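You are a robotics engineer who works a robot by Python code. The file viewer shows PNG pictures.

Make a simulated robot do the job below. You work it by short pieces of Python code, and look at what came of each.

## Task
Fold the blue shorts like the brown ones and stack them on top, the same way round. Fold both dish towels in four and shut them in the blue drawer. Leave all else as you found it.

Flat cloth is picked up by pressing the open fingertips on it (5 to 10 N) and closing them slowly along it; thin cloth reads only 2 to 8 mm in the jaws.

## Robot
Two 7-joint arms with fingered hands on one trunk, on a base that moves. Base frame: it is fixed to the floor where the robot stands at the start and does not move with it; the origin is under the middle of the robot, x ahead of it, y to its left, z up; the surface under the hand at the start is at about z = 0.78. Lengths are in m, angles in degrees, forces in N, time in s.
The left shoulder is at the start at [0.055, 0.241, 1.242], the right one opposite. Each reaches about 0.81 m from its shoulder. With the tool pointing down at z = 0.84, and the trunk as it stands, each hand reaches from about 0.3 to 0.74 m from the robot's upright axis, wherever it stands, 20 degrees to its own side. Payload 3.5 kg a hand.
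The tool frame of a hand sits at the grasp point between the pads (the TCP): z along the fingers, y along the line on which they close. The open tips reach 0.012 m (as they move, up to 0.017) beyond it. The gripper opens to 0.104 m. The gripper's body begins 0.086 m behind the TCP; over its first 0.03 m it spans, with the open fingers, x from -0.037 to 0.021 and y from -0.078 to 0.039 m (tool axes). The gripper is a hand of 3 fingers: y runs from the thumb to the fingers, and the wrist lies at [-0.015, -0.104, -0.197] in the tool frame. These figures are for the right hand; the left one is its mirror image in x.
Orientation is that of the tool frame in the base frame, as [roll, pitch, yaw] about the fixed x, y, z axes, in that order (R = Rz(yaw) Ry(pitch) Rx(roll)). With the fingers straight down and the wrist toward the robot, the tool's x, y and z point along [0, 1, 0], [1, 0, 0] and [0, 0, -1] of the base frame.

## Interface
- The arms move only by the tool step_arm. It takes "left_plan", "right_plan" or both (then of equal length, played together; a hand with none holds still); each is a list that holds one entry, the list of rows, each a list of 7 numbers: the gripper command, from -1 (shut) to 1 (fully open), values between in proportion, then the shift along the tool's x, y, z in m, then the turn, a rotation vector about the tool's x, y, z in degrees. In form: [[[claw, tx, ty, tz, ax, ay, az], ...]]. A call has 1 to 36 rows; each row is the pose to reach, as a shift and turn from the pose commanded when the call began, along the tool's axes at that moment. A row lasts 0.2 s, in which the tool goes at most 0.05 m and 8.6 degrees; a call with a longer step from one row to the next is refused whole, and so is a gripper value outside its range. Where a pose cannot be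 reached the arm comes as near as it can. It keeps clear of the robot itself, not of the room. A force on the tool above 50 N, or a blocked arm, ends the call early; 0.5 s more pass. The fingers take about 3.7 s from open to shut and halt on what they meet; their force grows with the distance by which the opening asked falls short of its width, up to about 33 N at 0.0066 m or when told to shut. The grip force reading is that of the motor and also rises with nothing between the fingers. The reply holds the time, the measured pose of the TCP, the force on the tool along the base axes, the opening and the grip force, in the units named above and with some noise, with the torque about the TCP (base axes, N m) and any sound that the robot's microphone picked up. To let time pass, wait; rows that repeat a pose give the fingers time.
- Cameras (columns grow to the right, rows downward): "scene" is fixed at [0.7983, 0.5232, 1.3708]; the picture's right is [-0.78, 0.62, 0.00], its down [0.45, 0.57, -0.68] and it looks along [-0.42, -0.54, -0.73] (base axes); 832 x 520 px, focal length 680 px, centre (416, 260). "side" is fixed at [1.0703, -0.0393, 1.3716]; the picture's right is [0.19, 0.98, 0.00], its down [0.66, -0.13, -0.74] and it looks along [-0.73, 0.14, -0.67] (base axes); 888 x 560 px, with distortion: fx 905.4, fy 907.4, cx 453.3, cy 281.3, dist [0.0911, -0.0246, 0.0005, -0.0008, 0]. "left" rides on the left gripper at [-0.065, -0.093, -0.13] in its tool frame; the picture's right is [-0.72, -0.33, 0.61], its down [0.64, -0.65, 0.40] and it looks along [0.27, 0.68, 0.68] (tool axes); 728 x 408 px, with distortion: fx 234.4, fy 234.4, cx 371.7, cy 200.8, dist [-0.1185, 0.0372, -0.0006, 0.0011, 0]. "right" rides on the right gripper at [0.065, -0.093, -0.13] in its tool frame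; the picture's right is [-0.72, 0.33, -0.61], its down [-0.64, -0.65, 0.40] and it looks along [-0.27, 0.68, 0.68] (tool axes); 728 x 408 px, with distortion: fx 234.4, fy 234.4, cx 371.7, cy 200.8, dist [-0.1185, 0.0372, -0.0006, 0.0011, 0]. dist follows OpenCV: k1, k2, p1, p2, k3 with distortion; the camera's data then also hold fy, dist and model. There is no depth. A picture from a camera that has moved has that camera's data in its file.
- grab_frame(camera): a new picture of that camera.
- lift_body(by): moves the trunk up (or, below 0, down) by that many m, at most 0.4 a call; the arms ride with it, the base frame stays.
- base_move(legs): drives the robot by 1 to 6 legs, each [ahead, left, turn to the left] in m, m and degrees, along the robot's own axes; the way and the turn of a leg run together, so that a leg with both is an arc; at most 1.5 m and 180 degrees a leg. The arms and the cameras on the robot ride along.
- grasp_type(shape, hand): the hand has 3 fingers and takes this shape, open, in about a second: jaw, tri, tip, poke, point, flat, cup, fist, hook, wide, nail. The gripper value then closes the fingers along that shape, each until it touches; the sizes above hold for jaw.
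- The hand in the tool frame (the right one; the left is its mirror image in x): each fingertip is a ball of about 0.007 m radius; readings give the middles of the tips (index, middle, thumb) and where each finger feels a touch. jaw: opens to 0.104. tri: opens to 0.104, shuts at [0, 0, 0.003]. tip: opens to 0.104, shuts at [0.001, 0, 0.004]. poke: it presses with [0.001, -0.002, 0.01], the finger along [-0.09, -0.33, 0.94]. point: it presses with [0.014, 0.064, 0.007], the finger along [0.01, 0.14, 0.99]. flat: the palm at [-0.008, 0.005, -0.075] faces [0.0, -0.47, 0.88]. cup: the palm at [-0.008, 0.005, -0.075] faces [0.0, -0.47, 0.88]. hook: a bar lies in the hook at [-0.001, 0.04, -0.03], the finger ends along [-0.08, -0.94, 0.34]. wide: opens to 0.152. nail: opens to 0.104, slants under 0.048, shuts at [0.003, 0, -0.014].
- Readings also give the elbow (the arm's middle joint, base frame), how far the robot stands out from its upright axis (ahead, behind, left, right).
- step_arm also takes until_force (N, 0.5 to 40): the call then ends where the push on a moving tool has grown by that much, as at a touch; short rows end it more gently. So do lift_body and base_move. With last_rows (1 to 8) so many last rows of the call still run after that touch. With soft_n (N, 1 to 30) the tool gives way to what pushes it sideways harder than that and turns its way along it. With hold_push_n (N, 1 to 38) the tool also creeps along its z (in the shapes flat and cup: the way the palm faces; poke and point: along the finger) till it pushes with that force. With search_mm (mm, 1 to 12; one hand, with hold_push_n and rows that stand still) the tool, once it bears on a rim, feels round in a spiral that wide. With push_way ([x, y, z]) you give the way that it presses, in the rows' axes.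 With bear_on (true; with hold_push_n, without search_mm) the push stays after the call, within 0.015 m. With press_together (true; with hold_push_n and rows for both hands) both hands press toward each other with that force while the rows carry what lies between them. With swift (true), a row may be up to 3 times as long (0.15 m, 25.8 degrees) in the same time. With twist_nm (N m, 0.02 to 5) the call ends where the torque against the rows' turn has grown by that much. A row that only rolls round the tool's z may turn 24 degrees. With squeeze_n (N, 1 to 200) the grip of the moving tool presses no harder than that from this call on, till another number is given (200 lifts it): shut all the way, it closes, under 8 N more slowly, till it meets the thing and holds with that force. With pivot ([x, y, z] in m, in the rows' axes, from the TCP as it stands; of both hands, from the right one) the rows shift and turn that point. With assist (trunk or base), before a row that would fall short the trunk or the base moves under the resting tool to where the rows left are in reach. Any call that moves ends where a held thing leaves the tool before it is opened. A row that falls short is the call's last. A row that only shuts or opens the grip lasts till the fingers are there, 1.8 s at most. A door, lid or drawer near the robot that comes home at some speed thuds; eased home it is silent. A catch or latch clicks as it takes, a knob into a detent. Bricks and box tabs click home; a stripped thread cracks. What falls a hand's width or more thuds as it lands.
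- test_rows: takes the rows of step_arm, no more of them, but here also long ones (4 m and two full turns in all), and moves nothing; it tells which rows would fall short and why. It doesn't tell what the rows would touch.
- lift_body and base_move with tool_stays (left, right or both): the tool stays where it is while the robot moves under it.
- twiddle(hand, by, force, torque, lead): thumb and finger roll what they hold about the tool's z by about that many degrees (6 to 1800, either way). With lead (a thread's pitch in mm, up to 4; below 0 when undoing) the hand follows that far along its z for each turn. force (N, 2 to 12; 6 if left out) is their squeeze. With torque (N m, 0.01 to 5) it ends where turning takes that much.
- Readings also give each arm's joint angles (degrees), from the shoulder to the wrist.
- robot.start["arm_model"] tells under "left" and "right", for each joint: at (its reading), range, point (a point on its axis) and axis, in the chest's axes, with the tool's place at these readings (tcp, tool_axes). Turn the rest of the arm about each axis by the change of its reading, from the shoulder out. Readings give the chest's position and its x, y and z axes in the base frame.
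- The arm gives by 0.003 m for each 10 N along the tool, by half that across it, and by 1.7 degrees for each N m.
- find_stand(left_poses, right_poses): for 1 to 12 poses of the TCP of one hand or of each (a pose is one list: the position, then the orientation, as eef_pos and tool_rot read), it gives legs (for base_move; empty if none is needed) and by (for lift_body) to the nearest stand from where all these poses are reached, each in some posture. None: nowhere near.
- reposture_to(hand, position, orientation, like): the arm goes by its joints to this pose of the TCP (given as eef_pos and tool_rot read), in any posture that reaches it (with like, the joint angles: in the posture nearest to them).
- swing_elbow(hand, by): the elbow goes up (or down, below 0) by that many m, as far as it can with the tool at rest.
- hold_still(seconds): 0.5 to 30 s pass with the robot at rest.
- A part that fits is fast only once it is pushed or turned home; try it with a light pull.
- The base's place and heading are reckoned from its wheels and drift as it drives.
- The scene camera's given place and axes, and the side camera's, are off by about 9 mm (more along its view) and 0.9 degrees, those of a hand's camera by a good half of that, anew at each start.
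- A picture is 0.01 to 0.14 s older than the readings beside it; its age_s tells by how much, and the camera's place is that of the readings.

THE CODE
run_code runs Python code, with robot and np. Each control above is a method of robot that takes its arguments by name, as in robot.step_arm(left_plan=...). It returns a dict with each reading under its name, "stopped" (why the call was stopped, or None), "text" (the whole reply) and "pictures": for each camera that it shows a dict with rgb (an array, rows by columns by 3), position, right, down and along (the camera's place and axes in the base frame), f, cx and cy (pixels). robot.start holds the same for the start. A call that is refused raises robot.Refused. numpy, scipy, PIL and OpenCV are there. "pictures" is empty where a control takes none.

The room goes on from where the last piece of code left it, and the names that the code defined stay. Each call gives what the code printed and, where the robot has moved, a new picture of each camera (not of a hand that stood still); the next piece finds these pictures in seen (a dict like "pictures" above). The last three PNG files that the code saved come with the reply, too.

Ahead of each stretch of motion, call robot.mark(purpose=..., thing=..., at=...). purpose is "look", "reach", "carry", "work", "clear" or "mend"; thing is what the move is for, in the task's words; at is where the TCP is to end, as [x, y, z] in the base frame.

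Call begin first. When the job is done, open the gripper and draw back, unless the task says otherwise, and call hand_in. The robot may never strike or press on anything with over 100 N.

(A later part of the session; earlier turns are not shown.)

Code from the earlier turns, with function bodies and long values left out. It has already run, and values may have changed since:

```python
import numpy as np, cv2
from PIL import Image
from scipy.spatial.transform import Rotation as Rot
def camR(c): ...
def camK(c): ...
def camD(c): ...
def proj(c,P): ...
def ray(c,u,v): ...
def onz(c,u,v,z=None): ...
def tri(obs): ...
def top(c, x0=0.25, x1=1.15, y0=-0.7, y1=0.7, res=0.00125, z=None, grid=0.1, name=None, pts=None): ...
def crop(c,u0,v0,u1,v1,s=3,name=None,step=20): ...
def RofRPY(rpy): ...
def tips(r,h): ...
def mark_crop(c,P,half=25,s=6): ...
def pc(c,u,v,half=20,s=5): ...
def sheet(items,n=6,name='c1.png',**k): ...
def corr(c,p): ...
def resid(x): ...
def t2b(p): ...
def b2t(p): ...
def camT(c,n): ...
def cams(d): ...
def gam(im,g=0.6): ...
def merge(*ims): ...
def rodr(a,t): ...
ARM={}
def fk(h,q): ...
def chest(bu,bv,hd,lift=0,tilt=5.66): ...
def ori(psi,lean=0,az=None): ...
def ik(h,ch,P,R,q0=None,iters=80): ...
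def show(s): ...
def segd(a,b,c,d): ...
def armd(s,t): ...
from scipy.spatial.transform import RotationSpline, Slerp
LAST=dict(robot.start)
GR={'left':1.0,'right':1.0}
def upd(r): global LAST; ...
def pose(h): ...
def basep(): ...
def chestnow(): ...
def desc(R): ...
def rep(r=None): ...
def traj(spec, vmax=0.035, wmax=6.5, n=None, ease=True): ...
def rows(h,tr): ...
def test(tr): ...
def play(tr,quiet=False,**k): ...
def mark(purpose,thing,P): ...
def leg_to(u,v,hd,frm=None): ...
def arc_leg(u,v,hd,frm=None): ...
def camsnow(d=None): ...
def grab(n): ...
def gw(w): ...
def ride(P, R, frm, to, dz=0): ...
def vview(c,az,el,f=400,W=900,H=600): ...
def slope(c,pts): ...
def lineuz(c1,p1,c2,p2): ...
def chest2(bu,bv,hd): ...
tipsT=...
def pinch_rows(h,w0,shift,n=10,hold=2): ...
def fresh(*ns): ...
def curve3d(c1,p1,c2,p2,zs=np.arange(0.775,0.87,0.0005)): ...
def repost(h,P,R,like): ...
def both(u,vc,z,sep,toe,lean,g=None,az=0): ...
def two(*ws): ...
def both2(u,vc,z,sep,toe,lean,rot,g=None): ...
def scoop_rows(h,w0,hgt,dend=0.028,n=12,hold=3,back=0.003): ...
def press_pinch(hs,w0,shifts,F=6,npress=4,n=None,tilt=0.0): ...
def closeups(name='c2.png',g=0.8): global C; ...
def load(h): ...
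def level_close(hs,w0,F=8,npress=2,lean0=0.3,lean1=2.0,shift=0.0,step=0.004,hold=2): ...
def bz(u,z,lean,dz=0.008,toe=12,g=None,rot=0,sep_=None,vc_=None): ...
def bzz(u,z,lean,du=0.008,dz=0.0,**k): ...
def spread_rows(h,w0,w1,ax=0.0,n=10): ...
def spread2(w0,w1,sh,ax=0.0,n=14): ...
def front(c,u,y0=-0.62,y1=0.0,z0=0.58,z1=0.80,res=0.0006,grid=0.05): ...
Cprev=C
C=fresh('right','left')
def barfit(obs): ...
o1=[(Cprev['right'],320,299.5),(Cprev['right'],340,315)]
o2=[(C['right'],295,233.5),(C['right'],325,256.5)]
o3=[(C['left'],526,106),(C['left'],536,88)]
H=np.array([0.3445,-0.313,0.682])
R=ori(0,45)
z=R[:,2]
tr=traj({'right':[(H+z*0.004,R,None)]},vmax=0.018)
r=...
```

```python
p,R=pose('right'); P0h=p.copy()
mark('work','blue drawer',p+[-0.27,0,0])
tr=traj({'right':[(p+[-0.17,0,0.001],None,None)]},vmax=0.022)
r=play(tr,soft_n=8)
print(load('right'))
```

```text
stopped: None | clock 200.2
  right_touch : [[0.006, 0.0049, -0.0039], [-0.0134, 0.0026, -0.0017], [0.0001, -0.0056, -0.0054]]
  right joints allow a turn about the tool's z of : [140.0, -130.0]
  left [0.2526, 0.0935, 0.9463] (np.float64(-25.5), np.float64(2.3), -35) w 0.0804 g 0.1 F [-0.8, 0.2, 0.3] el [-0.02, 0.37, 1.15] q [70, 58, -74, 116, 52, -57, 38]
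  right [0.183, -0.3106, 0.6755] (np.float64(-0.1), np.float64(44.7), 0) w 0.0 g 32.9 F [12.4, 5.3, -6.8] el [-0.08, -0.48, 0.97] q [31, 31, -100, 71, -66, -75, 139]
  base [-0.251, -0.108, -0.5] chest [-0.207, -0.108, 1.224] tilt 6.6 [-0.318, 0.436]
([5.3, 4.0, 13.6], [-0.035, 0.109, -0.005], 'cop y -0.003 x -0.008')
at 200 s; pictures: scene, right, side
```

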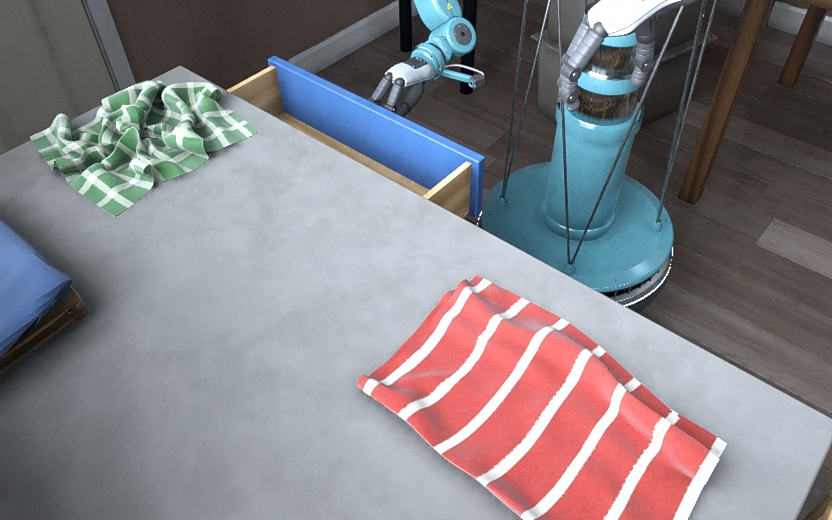

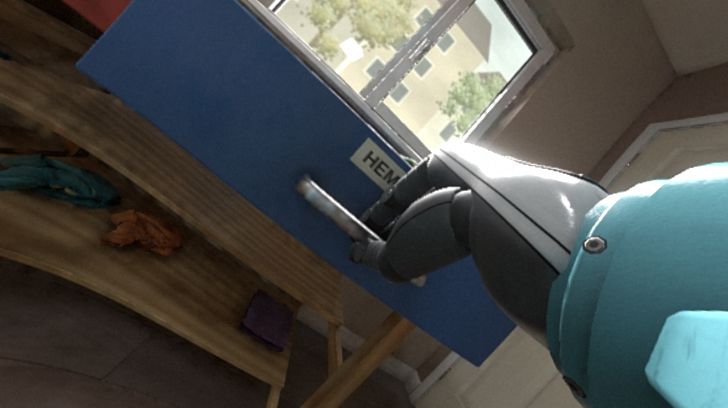

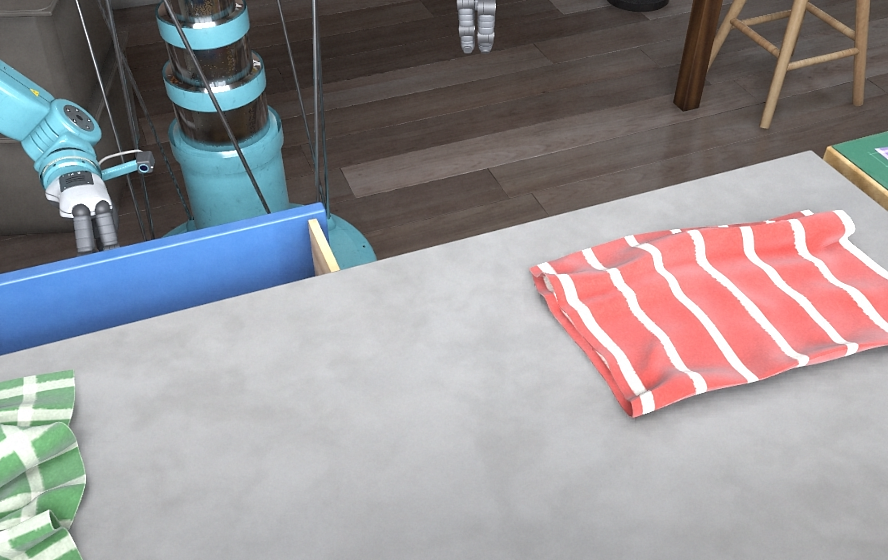

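```python
p,R=pose('right')
tr=traj({'right':[(p+[-0.135,0.004,0.0],None,None)]},vmax=0.02)
t=test(tr)
mark('work','blue drawer',p+[-0.135,0.004,0])
if 'every row' in t['text']:
    r=play(tr,until_force=12)
    print(load('right'))
```

```text
9 rows: every row is in reach
right fingertips at the last pose, as now bent (base frame): [[0.109, -0.287, 0.679], [0.111, -0.307, 0.679], [0.1, -0.295, 0.671]]
stopped: None | clock 206.1
  right_touch : [[0.0059, 0.0045, -0.0029], [-0.0142, 0.0033, -0.0019], [0.0005, -0.0065, -0.0052]]
  right joints allow a turn about the tool's z of : [130.0, -290.0]
  left [0.2523, 0.0934, 0.9465] (np.float64(-25.5), np.float64(2.4), -35) w 0.0804 g 0.0 F [-0.7, 0.1, 0.2] el [-0.02, 0.37, 1.15] q [70, 58, -74, 116, 52, -56, 38]
  right [0.0486, -0.3078, 0.6752] (np.float64(-0.1), np.float64(44.8), 0) w 0.0 g 32.5 F [12.6, 3.3, -4.5] el [-0.14, -0.5, 0.96] q [18, 34, -104, 80, -74, -90, 136]
  base [-0.251, -0.108, -0.5] chest [-0.208, -0.108, 1.224] tilt 6.6 [-0.318, 0.436]
([3.3, 5.8, 12.1], [-0.031, 0.06, 0.017], 'cop y -0.003 x -0.005')
at 206 s; pictures: scene, right, side
```

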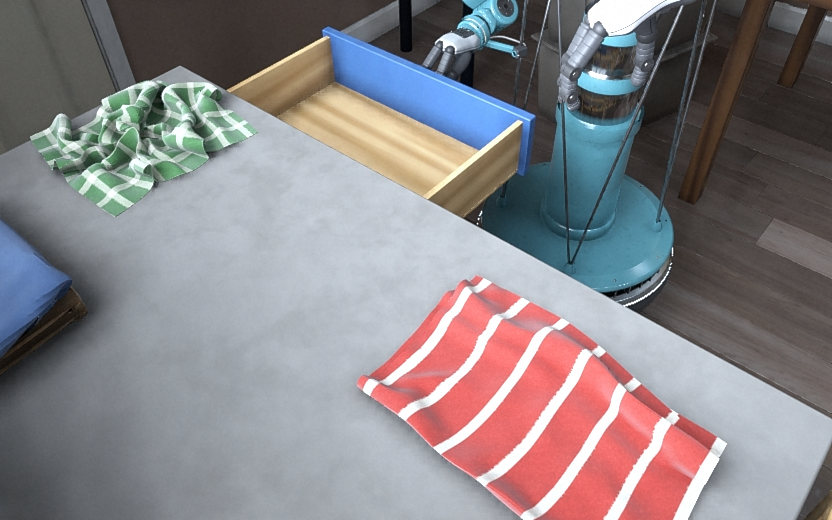

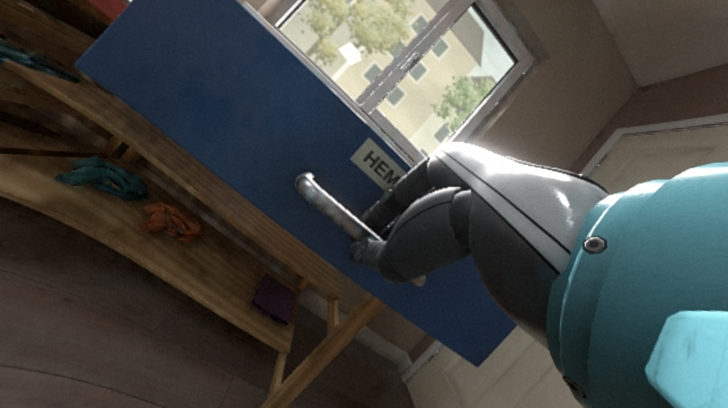

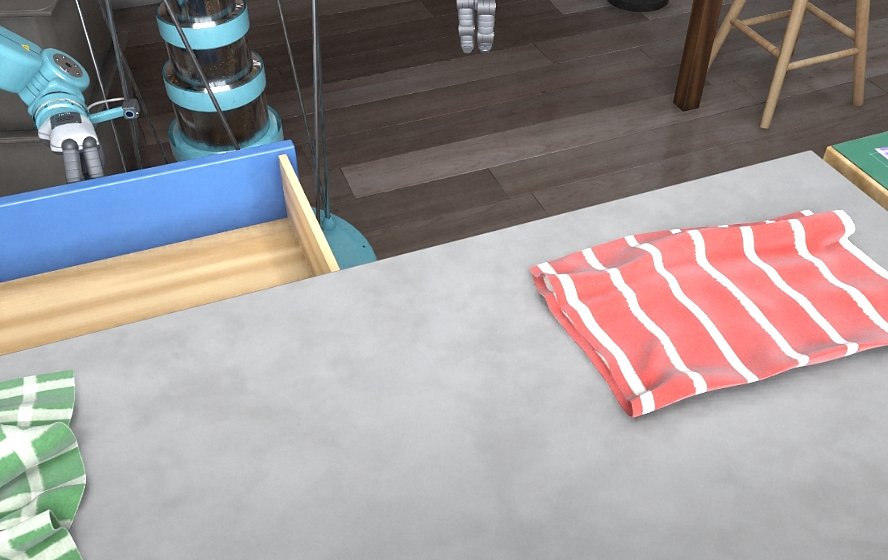

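```python
C=fresh(); CD=C
crop(C['scene'],210,10,560,230,4,'a.png',20)
crop(C['side'],200,120,380,290,6,'b.png',10)
a=top(C['scene'],0.38,0.75,-0.02,0.46,0.0007,0.783,0.05); b=top(C['side'],0.38,0.75,-0.02,0.46,0.0007,0.783,0.05)
Image.fromarray(np.hstack([a,b])).save('c.png')
```

```text
at 206 s; pictures: a.png, b.png, c.png
```

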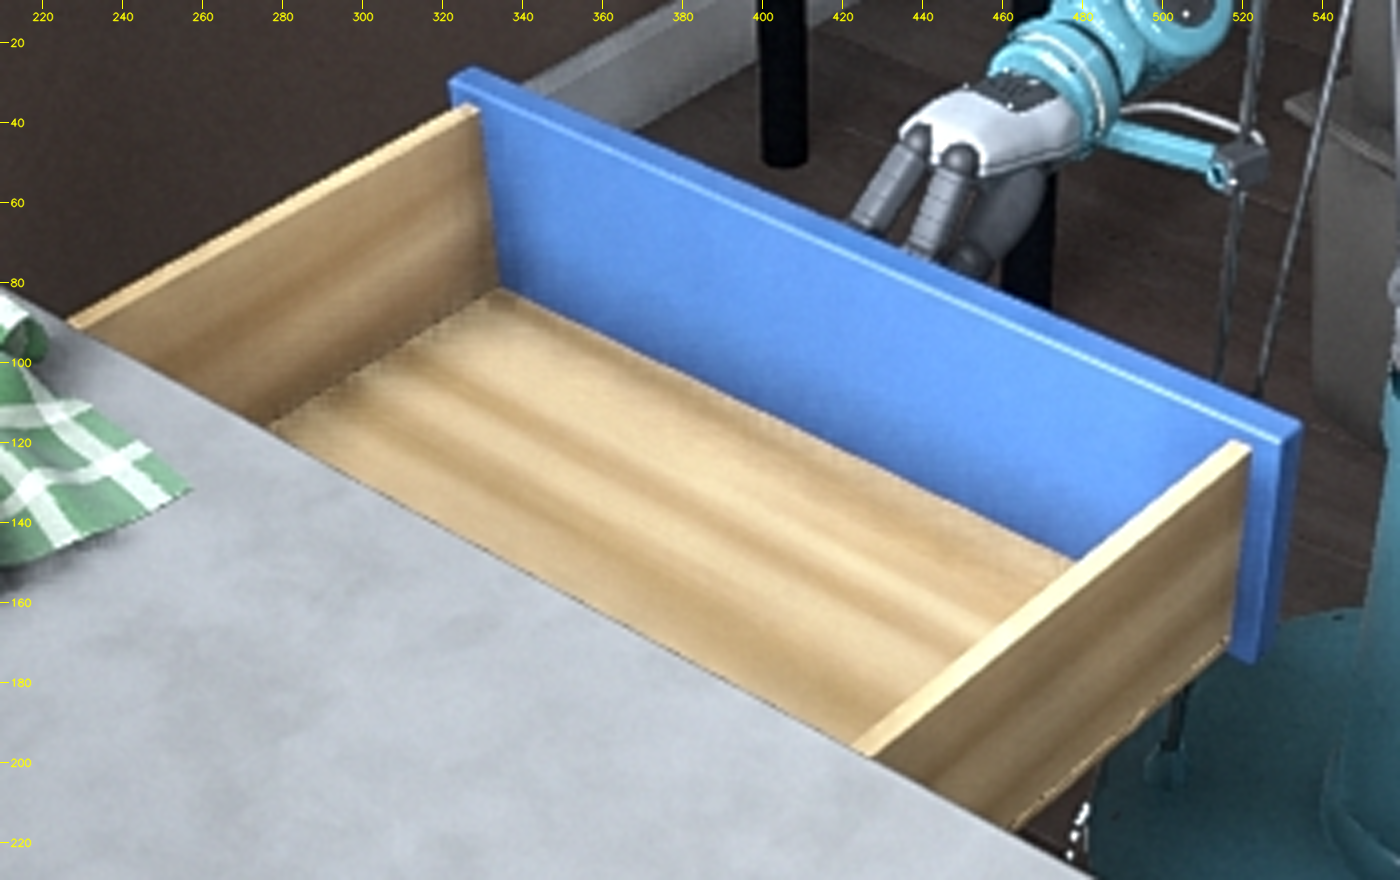

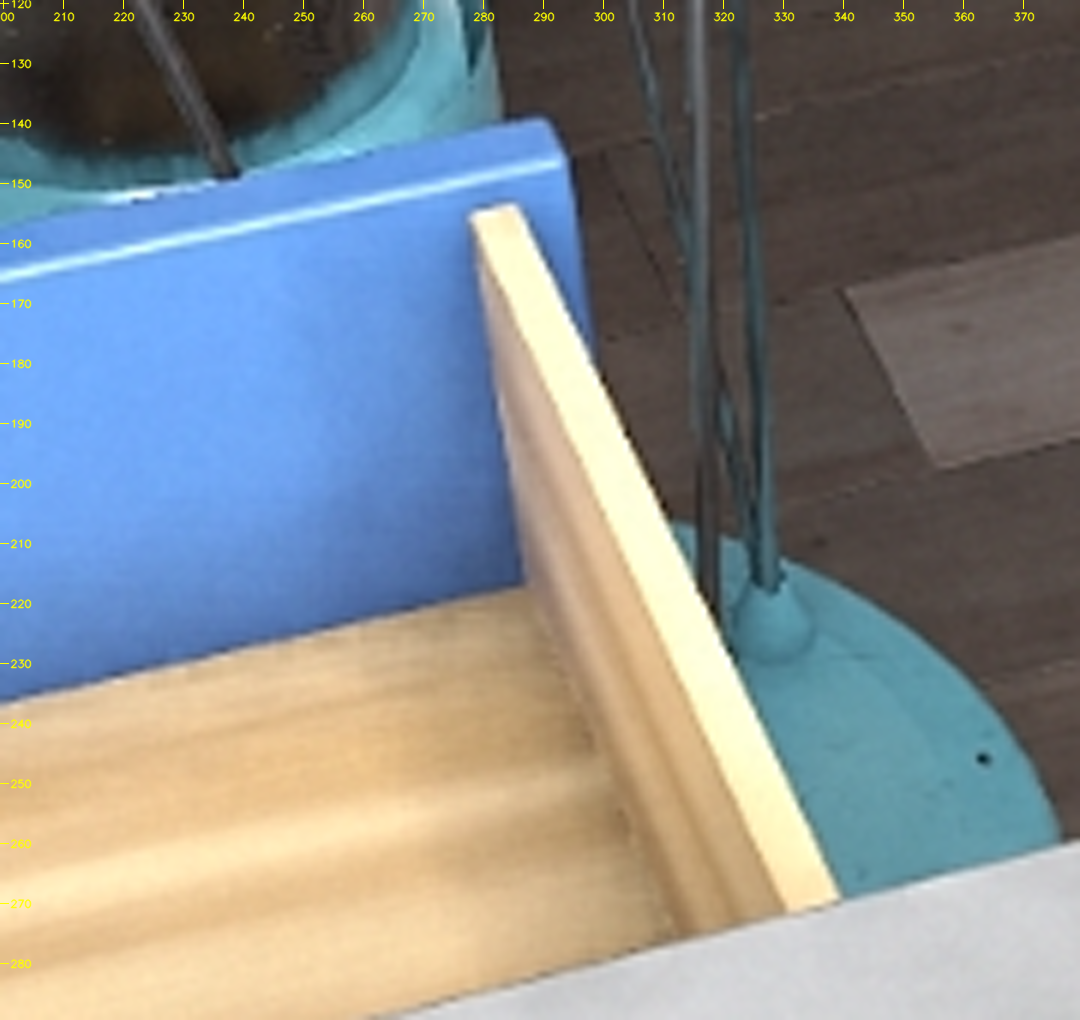

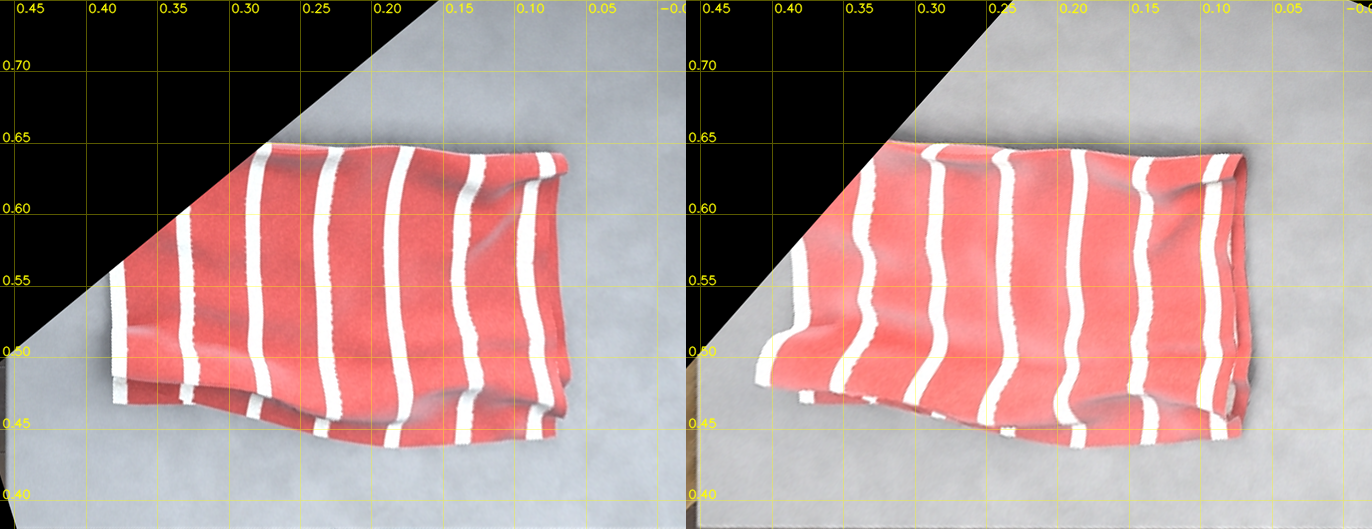

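```python
S,D=C['scene'],C['side']
print('wall L inner top',tri([(S,517,119),(D,277.5,154.5)]))
print('wall L outer top',tri([(S,522,121.3),(D,285.3,153.3)]))
print('front top outer L',tri([(S,534.5,115),(D,290.5,139)]))
def onu(c,u,v,U):
    d=ray(c,u,v); o=np.array(c['position']); return o+d*(U-o[0])/d[0]
def onv(c,u,v,V):
    d=ray(c,u,v); o=np.array(c['position']); return o+d*(V-o[1])/d[1]
for U in (0.095,0.1,0.105):
    print(U,'floor L',onu(D,286.5,217,U).round(4),'floor R',onu(S,334.5,81,U).round(4),'wall R inner top',onu(S,329.5,37,U).round(4),'floor mid',onu(S,479,149.5,U).round(4))
print('wall L inner at table',onz(D,330.5,271.5,0.738).round(4),'wall R inner at table',onz(S,229.5,91.5,0.738).round(4))
```

```text
wall L inner top (array([ 0.10483506, -0.09602998,  0.74057067]), [0.0001566271526618628, 0.00015662715266186444])
wall L outer top (array([ 0.10482386, -0.08662256,  0.74016214]), [9.446801936415327e-06, 9.446801936503684e-06])
front top outer L (array([ 0.08851669, -0.07508141,  0.74789399]), [0.00020686022981447508, 0.00020686022981445767])
0.095 floor L [ 0.095  -0.095   0.6384] floor R [ 0.095  -0.5236  0.6377] wall R inner top [ 0.095  -0.5234  0.7319] floor mid [ 0.095  -0.1707  0.6388]
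0.1 floor L [ 0.1    -0.0958  0.6423] floor R [ 0.1    -0.5181  0.6423] wall R inner top [ 0.1    -0.5178  0.7359] floor mid [ 0.1    -0.1673  0.6434]
0.105 floor L [ 0.105  -0.0967  0.6462] floor R [ 0.105  -0.5125  0.6469] wall R inner top [ 0.105  -0.5123  0.7399] floor mid [ 0.105 -0.164  0.648]
wall L inner at table [ 0.3283 -0.0969  0.738 ] wall R inner at table [ 0.3373 -0.518   0.738 ]
at 206 s; pictures: none, as the robot has not moved
```

```python
B=basep(); print(B)
def longtest(spec):
    r=robot.test_rows(**{h+'_plan':rows(h,t) for h,t in spec.items()}); print(r['text'].split('\n')[0:3]); return r
p,R=pose('right'); z=R[:,2]
for far in ('right','left'):
  for ub in (-0.02,0.02):
    St=(ub,0.225,0.0)
    U={'right':0.615 if far=='right' else 0.505,'left':0.615 if far=='left' else 0.505}
    Rr={'left':ori(-90,1.2),'right':ori(90,1.2)}
    sp={}
    for h in ('left','right'):
        L=[]
        if h=='right': L+=[(p-z*0.05,R,0),(np.array([0.06,-0.33,0.85]),ori(20,20),0)]
        else: L+=[(pose(h)[0],pose(h)[1],0)]*2
        for zz in (0.92,0.795,0.97):
            P,R2=ride(np.array([U[h],0.225,zz]),Rr[h],St,B); L.append((P,R2,0))
        sp[h]=L
    print(far,ub); longtest(sp)
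```

```text
(np.float64(-0.25123066851705805), np.float64(-0.10777630164591898), -0.5)
right -0.02
['right hand would fall short: row 3, 4, 5 (row 3: the arm is stretched; short by 0.015 m and 3.0 degrees; the last pose is in reach with the trunk moved by -0.05 m; with assist the robot looks for a place from which the rows are in reach)', 'left fingertips at the last pose, as now bent (base frame): [[0.293, -0.103, 0.968], [0.31, -0.1, 0.968], [0.281, -0.008, 0.967]]', 'right fingertips at the last pose, as now bent (base frame): [[0.385, -0.033, 0.97], [0.405, -0.03, 0.972], [0.394, -0.045, 0.972]]']
right 0.02
['right hand would fall short: row 4 (row 4: the arm is stretched; short by 0.047 m and 0.0 degrees; another posture of the arm reaches the last pose; with assist the robot looks for a place from which the rows are in reach)', 'left fingertips at the last pose, as now bent (base frame): [[0.254, -0.111, 0.968], [0.27, -0.107, 0.968], [0.241, -0.015, 0.967]]', 'right fingertips at the last pose, as now bent (base frame): [[0.346, -0.041, 0.97], [0.366, -0.038, 0.972], [0.355, -0.053, 0.972]]']
left -0.02
['left hand would fall short: row 3, 4, 5 (row 3: the arm is stretched; short by 0.024 m and 6.0 degrees; the last pose is in reach with the trunk moved by -0.1 m; with assist the robot looks for a place from which the rows are in reach)', 'left fingertips at the last pose, as now bent (base frame): [[0.401, -0.082, 0.968], [0.418, -0.079, 0.968], [0.389, 0.013, 0.967]]', 'right fingertips at the last pose, as now bent (base frame): [[0.277, -0.054, 0.97], [0.297, -0.051, 0.972], [0.286, -0.066, 0.972]]']
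left 0.02
['left hand would fall short: row 4, 5 (row 4: the arm is stretched; short by 0.079 m and 0.0 degrees; another posture of the arm reaches the last pose; with assist the robot looks for a place from which the rows are in reach)', 'left fingertips at the last pose, as now bent (base frame): [[0.362, -0.09, 0.968], [0.378, -0.086, 0.968], [0.349, 0.006, 0.967]]', 'right fingertips at the last pose, as now bent (base frame): [[0.238, -0.062, 0.97], [0.258, -0.059, 0.972], [0.246, -0.073, 0.971]]']
at 206 s; pictures: scene, side
```

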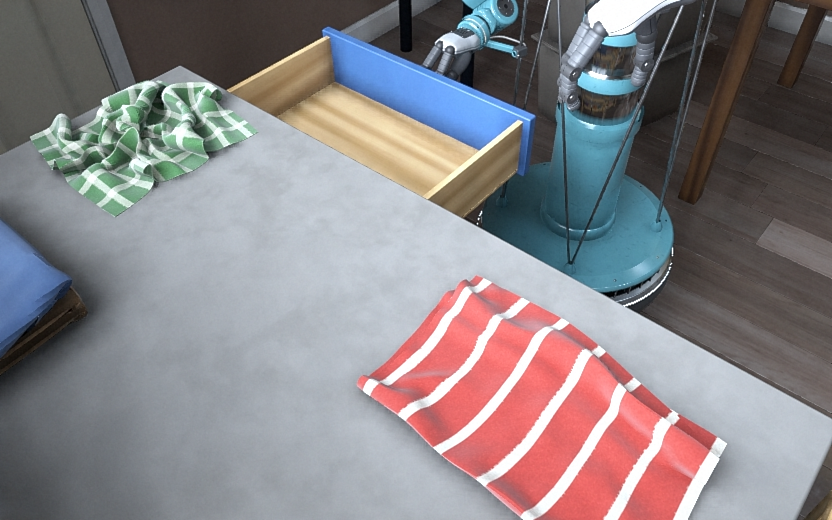

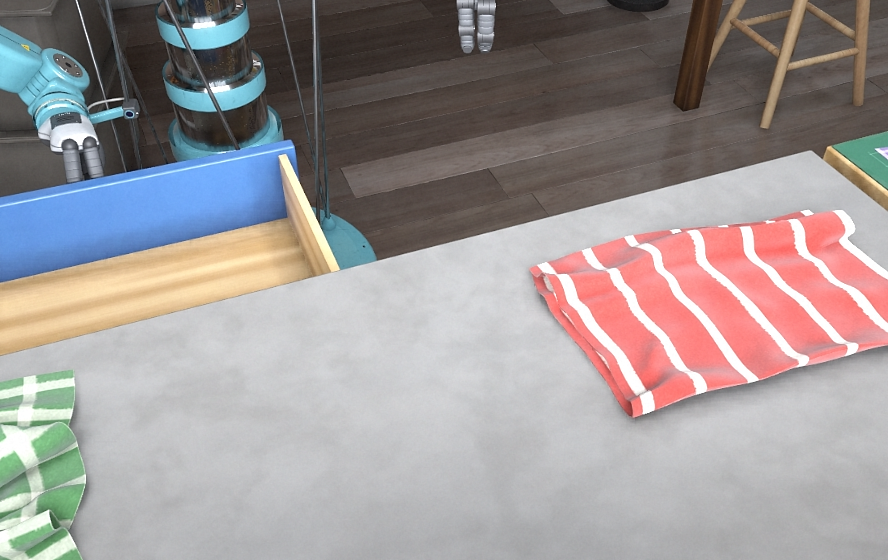

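```python
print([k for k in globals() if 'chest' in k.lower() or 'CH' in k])
def chestm(bu,bv,hd,lift):
    # rough model of the chest; lift relative to the start
    tilt=6.5+(-0.02-lift)/0.12*6.4; zc=1.224+(lift+0.02)
    Rz=Rot.from_euler('z',hd,degrees=True).as_matrix()
    return Rz@np.array([0.0425*tilt/6.5,0,zc])+[bu,bv,0], Rz@Rot.from_euler('y',tilt,degrees=True).as_matrix()
print(chestm(*basep(),-0.02),chestnow())
print(ARM['right']['rng'].tolist(),ARM['left']['rng'].tolist())
qL=np.array(LAST['left_joint angles']); qR=np.array([73,33,-89,116,19,-82,84.])
def chain(h,ch,poses,q0,n=6):
    q=np.array(q0,float); out=[]; 
    p,Rr,_,_=fk(h,q); P0=ch[1]@p+ch[0]; R0=ch[1]@Rr
    for P,R in poses:
        sl=Slerp([0,1],Rot.from_matrix([R0,R]))
        for f in np.linspace(0,1,n+1)[1:]:
            s=ik(h,ch,P0+(np.array(P)-P0)*f,sl(f).as_matrix(),q); q=s['q']
        out.append(s); P0,R0=np.array(P),R
    return out
for lift in (-0.02,-0.12):
  for St in ((0.02,0.225,0),(0.06,0.225,0),(0.02,0.26,10)):
    ch=chestm(*St,lift); print('---',lift,St)
    a=chain('left',ch,[((0.505,0.225,zz),ori(-90,1.2)) for zz in (0.795,0.97)],qL)
    b=chain('right',ch,[((0.615,0.225,zz),ori(90,1.2)) for zz in (0.795,0.97)],qR)
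    for s in a+b: print(show(s))
for lift in (-0.02,-0.12,-0.18):
  for St in ((-0.22,-0.33,0),):
    ch=chestm(*St,lift); print('--- drawer',lift,St)
    a=chain('left',ch,[((0.19,vv,zz),ori(-90,1.2)) for vv,zz in ((-0.2,0.97),(-0.47,0.8),(-0.34,0.66))],qL)
    b=chain('right',ch,[((0.30,vv,zz),ori(90,1.2)) for vv,zz in ((-0.2,0.97),(-0.47,0.8),(-0.34,0.66))],qR)
    for s in a+b: print(show(s))
```

```text
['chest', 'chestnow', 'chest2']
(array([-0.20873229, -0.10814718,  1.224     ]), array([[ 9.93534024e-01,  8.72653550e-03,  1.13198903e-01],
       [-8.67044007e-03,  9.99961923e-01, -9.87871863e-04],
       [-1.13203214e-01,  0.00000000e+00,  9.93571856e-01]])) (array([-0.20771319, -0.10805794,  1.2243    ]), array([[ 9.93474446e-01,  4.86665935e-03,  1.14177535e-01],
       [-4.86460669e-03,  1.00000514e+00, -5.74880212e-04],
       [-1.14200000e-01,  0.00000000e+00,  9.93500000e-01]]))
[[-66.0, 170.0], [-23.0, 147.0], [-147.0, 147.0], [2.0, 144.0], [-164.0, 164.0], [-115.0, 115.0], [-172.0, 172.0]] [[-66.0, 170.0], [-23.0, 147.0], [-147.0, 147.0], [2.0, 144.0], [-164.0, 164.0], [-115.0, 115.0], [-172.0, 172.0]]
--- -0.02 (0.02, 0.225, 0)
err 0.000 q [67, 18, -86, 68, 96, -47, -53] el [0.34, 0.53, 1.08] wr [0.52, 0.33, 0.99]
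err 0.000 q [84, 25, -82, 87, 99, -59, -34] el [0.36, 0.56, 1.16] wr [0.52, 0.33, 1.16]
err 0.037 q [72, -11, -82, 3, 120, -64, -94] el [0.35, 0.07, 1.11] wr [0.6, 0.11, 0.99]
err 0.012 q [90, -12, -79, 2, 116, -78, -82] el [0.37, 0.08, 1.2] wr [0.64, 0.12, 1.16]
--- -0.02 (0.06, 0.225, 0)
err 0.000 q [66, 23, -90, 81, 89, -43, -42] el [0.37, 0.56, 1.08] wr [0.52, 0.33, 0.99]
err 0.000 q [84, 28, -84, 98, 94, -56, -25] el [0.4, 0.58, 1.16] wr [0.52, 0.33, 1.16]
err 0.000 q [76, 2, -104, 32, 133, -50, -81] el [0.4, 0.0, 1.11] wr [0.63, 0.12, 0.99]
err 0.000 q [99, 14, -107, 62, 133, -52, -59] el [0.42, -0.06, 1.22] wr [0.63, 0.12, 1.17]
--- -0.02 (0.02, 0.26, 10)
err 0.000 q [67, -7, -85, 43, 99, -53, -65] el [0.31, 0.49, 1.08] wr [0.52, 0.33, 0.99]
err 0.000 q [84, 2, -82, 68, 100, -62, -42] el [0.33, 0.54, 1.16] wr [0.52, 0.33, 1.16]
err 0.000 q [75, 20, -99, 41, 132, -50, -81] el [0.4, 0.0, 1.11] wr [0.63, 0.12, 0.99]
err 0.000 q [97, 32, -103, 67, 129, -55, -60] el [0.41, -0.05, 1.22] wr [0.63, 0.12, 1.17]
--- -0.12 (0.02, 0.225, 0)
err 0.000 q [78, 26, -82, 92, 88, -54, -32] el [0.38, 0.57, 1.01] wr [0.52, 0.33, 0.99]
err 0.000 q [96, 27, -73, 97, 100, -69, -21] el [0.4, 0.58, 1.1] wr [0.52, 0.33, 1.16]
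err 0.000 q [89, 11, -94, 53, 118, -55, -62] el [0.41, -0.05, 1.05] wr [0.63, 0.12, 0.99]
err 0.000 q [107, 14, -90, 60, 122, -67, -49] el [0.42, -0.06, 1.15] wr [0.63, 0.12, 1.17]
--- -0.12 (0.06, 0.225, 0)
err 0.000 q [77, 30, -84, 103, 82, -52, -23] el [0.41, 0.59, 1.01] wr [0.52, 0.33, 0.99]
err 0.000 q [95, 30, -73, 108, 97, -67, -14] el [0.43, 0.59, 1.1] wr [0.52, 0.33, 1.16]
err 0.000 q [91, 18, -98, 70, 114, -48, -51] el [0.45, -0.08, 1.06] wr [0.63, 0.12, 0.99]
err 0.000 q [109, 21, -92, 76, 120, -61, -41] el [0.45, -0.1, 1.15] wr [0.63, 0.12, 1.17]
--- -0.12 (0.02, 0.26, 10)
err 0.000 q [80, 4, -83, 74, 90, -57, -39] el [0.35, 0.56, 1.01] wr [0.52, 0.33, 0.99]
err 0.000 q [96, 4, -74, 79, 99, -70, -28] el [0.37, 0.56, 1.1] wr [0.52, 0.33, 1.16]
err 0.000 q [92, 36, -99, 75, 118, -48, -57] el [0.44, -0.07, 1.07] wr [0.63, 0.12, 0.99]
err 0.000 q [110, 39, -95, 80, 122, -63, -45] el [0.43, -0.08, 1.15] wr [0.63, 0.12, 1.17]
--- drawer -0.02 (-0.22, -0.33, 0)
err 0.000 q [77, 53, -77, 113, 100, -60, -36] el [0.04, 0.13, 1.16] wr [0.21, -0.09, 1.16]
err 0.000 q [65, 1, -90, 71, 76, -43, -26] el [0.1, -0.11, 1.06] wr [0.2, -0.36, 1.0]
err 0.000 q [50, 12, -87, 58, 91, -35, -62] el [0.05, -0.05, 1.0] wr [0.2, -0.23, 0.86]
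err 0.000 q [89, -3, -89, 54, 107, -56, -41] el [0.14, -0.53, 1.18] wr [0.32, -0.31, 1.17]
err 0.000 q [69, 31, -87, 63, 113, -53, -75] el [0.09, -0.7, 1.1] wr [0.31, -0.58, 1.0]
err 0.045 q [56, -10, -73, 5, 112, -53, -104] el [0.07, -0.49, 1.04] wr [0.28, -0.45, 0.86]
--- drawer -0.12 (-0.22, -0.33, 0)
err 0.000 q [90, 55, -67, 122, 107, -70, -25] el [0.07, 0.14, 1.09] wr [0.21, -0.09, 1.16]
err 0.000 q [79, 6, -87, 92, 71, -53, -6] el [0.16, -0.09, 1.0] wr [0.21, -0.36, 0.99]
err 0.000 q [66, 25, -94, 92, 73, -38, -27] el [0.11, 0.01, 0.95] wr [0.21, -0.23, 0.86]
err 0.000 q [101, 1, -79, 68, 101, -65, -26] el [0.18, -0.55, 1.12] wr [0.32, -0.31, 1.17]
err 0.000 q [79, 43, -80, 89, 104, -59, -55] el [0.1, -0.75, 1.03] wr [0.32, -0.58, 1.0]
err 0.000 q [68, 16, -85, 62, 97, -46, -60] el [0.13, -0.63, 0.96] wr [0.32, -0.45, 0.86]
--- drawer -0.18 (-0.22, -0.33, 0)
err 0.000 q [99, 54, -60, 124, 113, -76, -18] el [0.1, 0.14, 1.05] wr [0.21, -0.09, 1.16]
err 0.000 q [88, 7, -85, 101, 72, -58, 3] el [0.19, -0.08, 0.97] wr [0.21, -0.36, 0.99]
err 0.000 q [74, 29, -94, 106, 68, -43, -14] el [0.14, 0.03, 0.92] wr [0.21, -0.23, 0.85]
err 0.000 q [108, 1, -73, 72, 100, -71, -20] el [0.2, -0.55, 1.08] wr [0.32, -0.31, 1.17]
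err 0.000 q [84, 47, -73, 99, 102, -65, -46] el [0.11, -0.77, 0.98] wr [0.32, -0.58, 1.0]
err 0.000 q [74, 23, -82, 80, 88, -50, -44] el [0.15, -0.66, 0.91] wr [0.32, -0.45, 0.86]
at 206 s; pictures: none, as the robot has not moved
```

```python
p,R=pose('right'); z=R[:,2]; B=basep()
mark('clear','blue drawer handle',p-z*0.055)
r=upd(robot.step_arm(right_plan=[[[gw(0.032),0,0,-0.002,0,0,0]]])); GR['right']=gw(0.032); rep(r)
p,R=pose('right'); pl,Rl=pose('left')
St=(0.02,0.225,0.0)
PL,RL=ride(np.array([0.47,0.29,1.02]),ori(-85,1.2),St,B); PR,RR=ride(np.array([0.55,0.15,1.02]),ori(85,1.2),St,B)
tr=traj({'right':[(p-z*0.05,None,None),((0.03,-0.31,0.80),ori(12,28),gw(0.045)),((0.17,-0.26,0.95),ori(50,8),gw(0.065)),(PR,RR,gw(0.082))],
         'left':[(None,None,None),(pl+(PL-pl)*0.2,ori(-38,2),None),(pl+(PL-pl)*0.65,ori(-65,2),None),(PL,RL,gw(0.082))]},vmax=0.04,wmax=7.5)
t=test(tr)
```

```text
stopped: None | clock 206.8
  right_touch : [[0.0061, 0.0049, 0.0003], [-0.0143, 0.0051, 0.0005], [-0.0001, -0.0056, -0.0003]]
  right joints allow a turn about the tool's z of : [130.0, -290.0]
  left [0.2517, 0.0932, 0.947] (np.float64(-25.5), np.float64(2.4), -35) w 0.0804 g 0.0 F [-0.9, -0.0, 0.2] el [-0.02, 0.37, 1.15] q [70, 58, -74, 116, 52, -56, 38]
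  right [0.0448, -0.3088, 0.6783] (np.float64(-0.1), np.float64(44.9), 0) w 0.0039 g 0.1 F [6.6, 0.1, -3.6] el [-0.15, -0.5, 0.96] q [18, 35, -104, 81, -74, -90, 136]
  base [-0.251, -0.108, -0.5] chest [-0.209, -0.108, 1.224] tilt 6.5 [-0.318, 0.436]
18 rows: every row is in reach
left fingertips at the last pose, as now bent (base frame): [[0.211, -0.053, 1.017], [0.228, -0.048, 1.017], [0.191, 0.041, 1.016]]
right fingertips at the last pose, as now bent (base frame): [[0.298, -0.117, 1.018], [0.319, -0.115, 1.019], [0.307, -0.144, 1.019]]
at 207 s; pictures: scene, right, side
```

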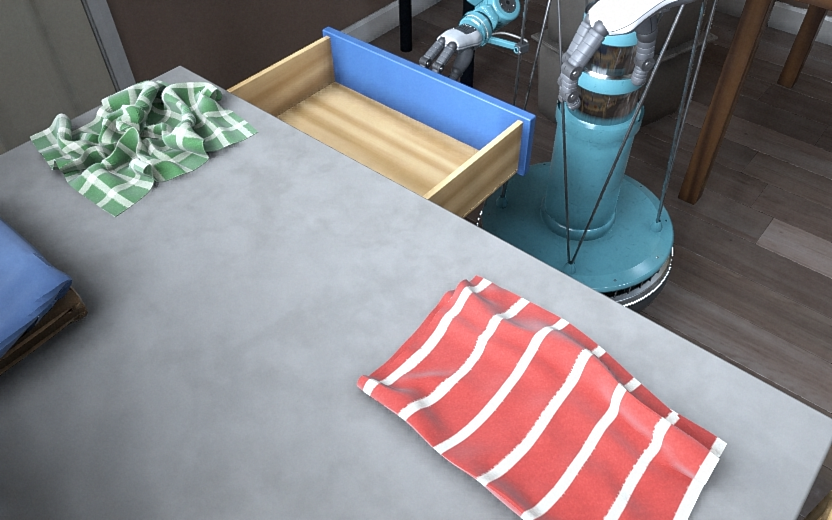

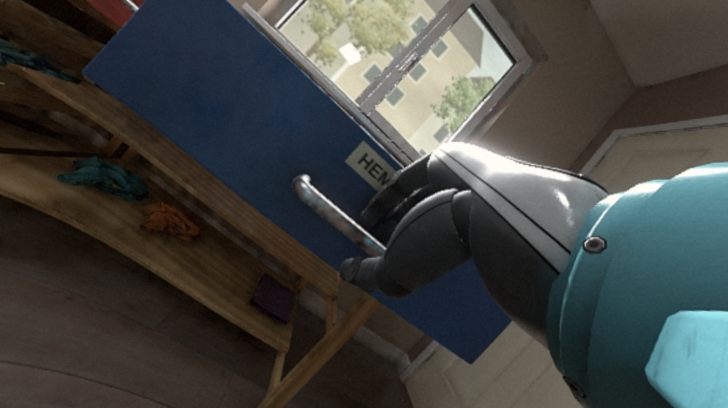

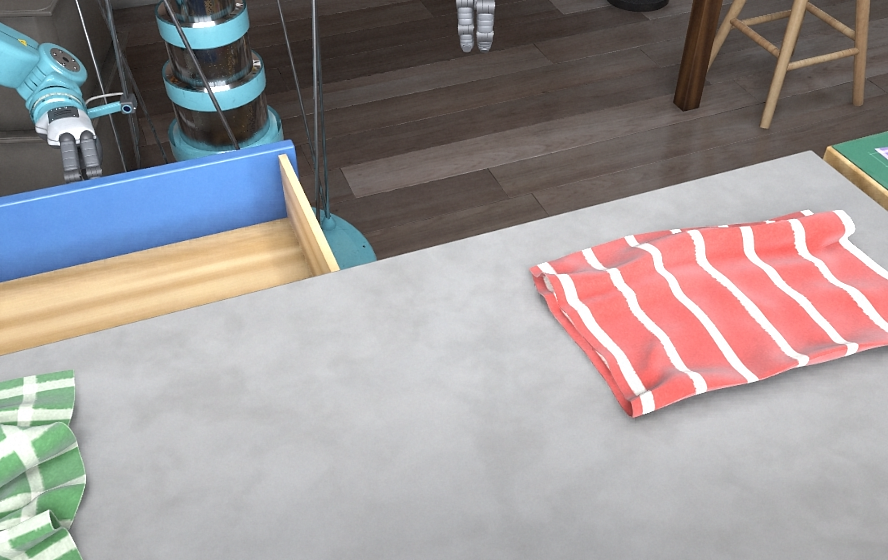

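```python
g=robot.grab_frame(camera='right'); print({k:g[k] for k in g if 'width' in k})
if g.get('right_width',0.03)>0.024:
    mark('reach','red dish towel',(0.615,0.225,0.795))
    r=play(tr)
    if not r['stopped']:
        r=upd(robot.lift_body(by=-0.10)); rep(r)
    if not r['stopped']:
        B=basep()
        legs=[arc_leg(-0.19,0.12,0),arc_leg(0.02,0.225,0,frm=(-0.19,0.12,0))]
        print(legs)
        r=upd(robot.base_move(legs=legs)); rep(r)
```

```text
{}
stopped: None | clock 211.3
  left joints allow a turn about the tool's z of : [150.0, -180.0]
  right joints allow a turn about the tool's z of : [220.0, -70.0]
  left [0.1988, -0.0465, 1.0197] (np.float64(-85.4), np.float64(1.3), -77) w 0.081 g 0.1 F [0.1, 0.2, -0.5] el [0.06, 0.3, 1.17] q [82, 38, -72, 105, 95, -65, -23]
  right [0.2737, -0.1874, 1.0222] (np.float64(84.4), np.float64(1.5), 84) w 0.0822 g 0.1 F [0.0, 0.0, 0.0] el [0.08, -0.49, 1.24] q [101, 33, -98, 84, 120, -55, -44]
  base [-0.251, -0.108, -0.5] chest [-0.209, -0.108, 1.225] tilt 6.5 [-0.318, 0.436]
stopped: None | clock 213.1
  left [0.1978, -0.0461, 0.9214] (np.float64(-85.3), np.float64(1.0), -80) w 0.081 g 0.1 F [-0.1, 0.0, 0.3] el [0.08, 0.29, 1.0] q [72, 35, -53, 113, 85, -79, -17]
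  right [0.2728, -0.1879, 0.9235] (np.float64(84.3), np.float64(1.1), 89) w 0.0822 g 0.0 F [0.1, -0.0, 0.0] el [0.09, -0.49, 1.03] q [79, 32, -57, 94, 90, -78, -31]
  base [-0.251, -0.108, -0.5] chest [-0.177, -0.108, 1.124] tilt 11.6 [-0.218, 0.536]
[[0.06033449716854516, 0.22802251622907324, 0.5], [0.21, 0.10500000000000001, 0.0]]
stopped: None | clock 216.5
  left [0.4693, 0.2935, 0.9199] (np.float64(-85.2), np.float64(1.0), -85) w 0.081 g 0.0 F [-0.4, -0.1, -0.2] el [0.35, 0.63, 1.0] q [72, 35, -53, 113, 85, -79, -17]
  right [0.5453, 0.1523, 0.9213] (np.float64(84.5), np.float64(1.0), 73) w 0.0822 g 0.0 F [0.0, 0.1, -0.2] el [0.37, -0.15, 1.03] q [79, 32, -57, 94, 90, -78, -31]
  base [0.025, 0.232, 0.0] chest [0.095, 0.231, 1.124] tilt 11.7 [-0.218, 0.536]
at 216 s; pictures: scene, right, left, side
```

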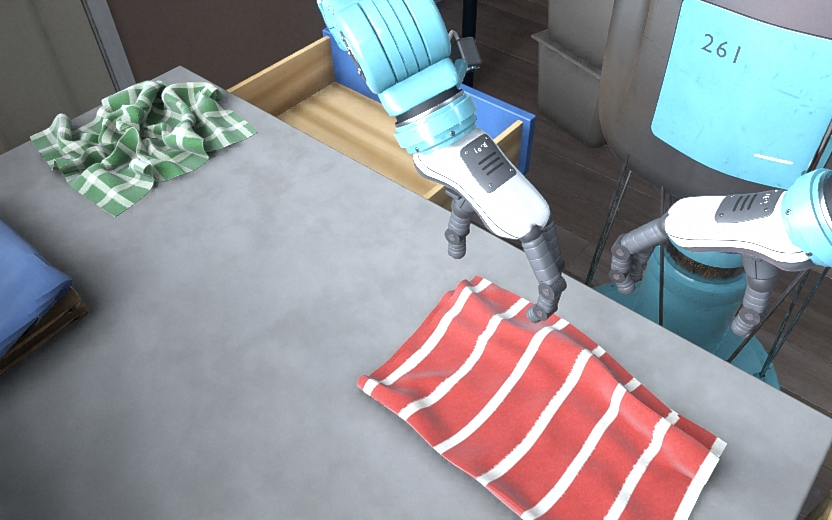

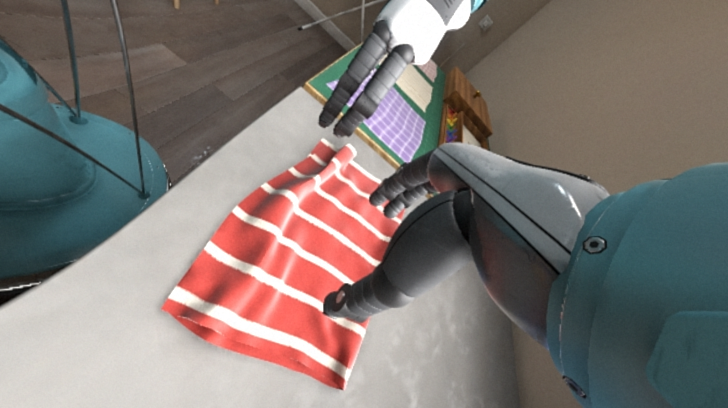

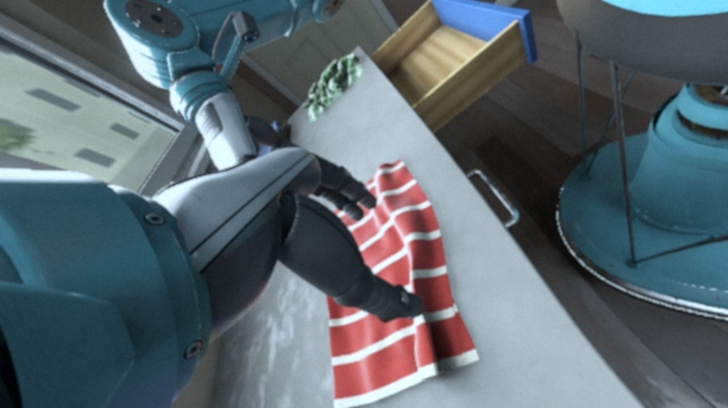

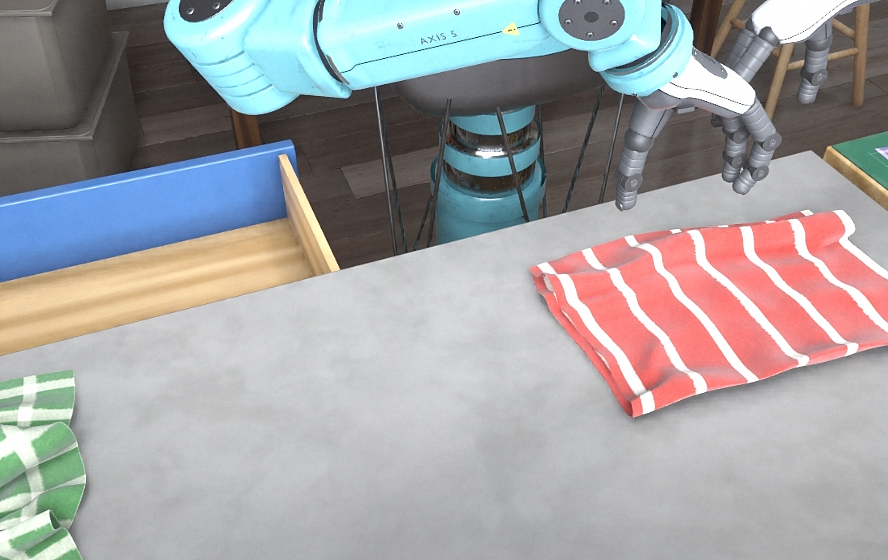

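```python
C=fresh(); S,D=C['scene'],C['side']
for h in ('left','right'):
    T=tipsT(h); print(h,T.round(4).tolist(),'\n',proj(S,T).round(1).tolist(),proj(D,T).round(1).tolist())
def ov(c,pts,u0,v0,u1,v1,s):
    im=crop(c,u0,v0,u1,v1,s,None,20)
    for u,v in proj(c,np.array(pts)):
        cv2.circle(im,(int((u-u0+.5)*s),int((v-v0+.5)*s)),3,(255,0,255),-1,cv2.LINE_AA)
    return im
T=np.vstack([tipsT('left'),tipsT('right')])
Image.fromarray(ov(S,T,420,200,790,360,4)).save('a.png'); Image.fromarray(ov(D,T,590,40,860,230,5)).save('b.png')
a=top(C['left'],0.38,0.75,-0.02,0.46,0.0007,0.783,0.05); b=top(C['right'],0.38,0.75,-0.02,0.46,0.0007,0.783,0.05)
Image.fromarray(np.hstack([a,b])).save('c.png')
```

```text
left [[0.4677, 0.2455, 0.9169], [0.4842, 0.248, 0.9162], [0.4654, 0.3421, 0.9163]] 
 [[626.4, 280.3], [619.9, 293.2], [733.6, 334.4]] [[723.5, 124.5], [736.7, 134.0], [811.3, 101.9]]
right [[0.5435, 0.2003, 0.9185], [0.5617, 0.1994, 0.9177], [0.541, 0.1034, 0.9175]] 
 [[536.7, 305.6], [523.8, 318.6], [449.2, 253.4]] [[730.9, 180.4], [742.9, 193.7], [626.5, 206.5]]
at 216 s; pictures: a.png, b.png, c.png
```

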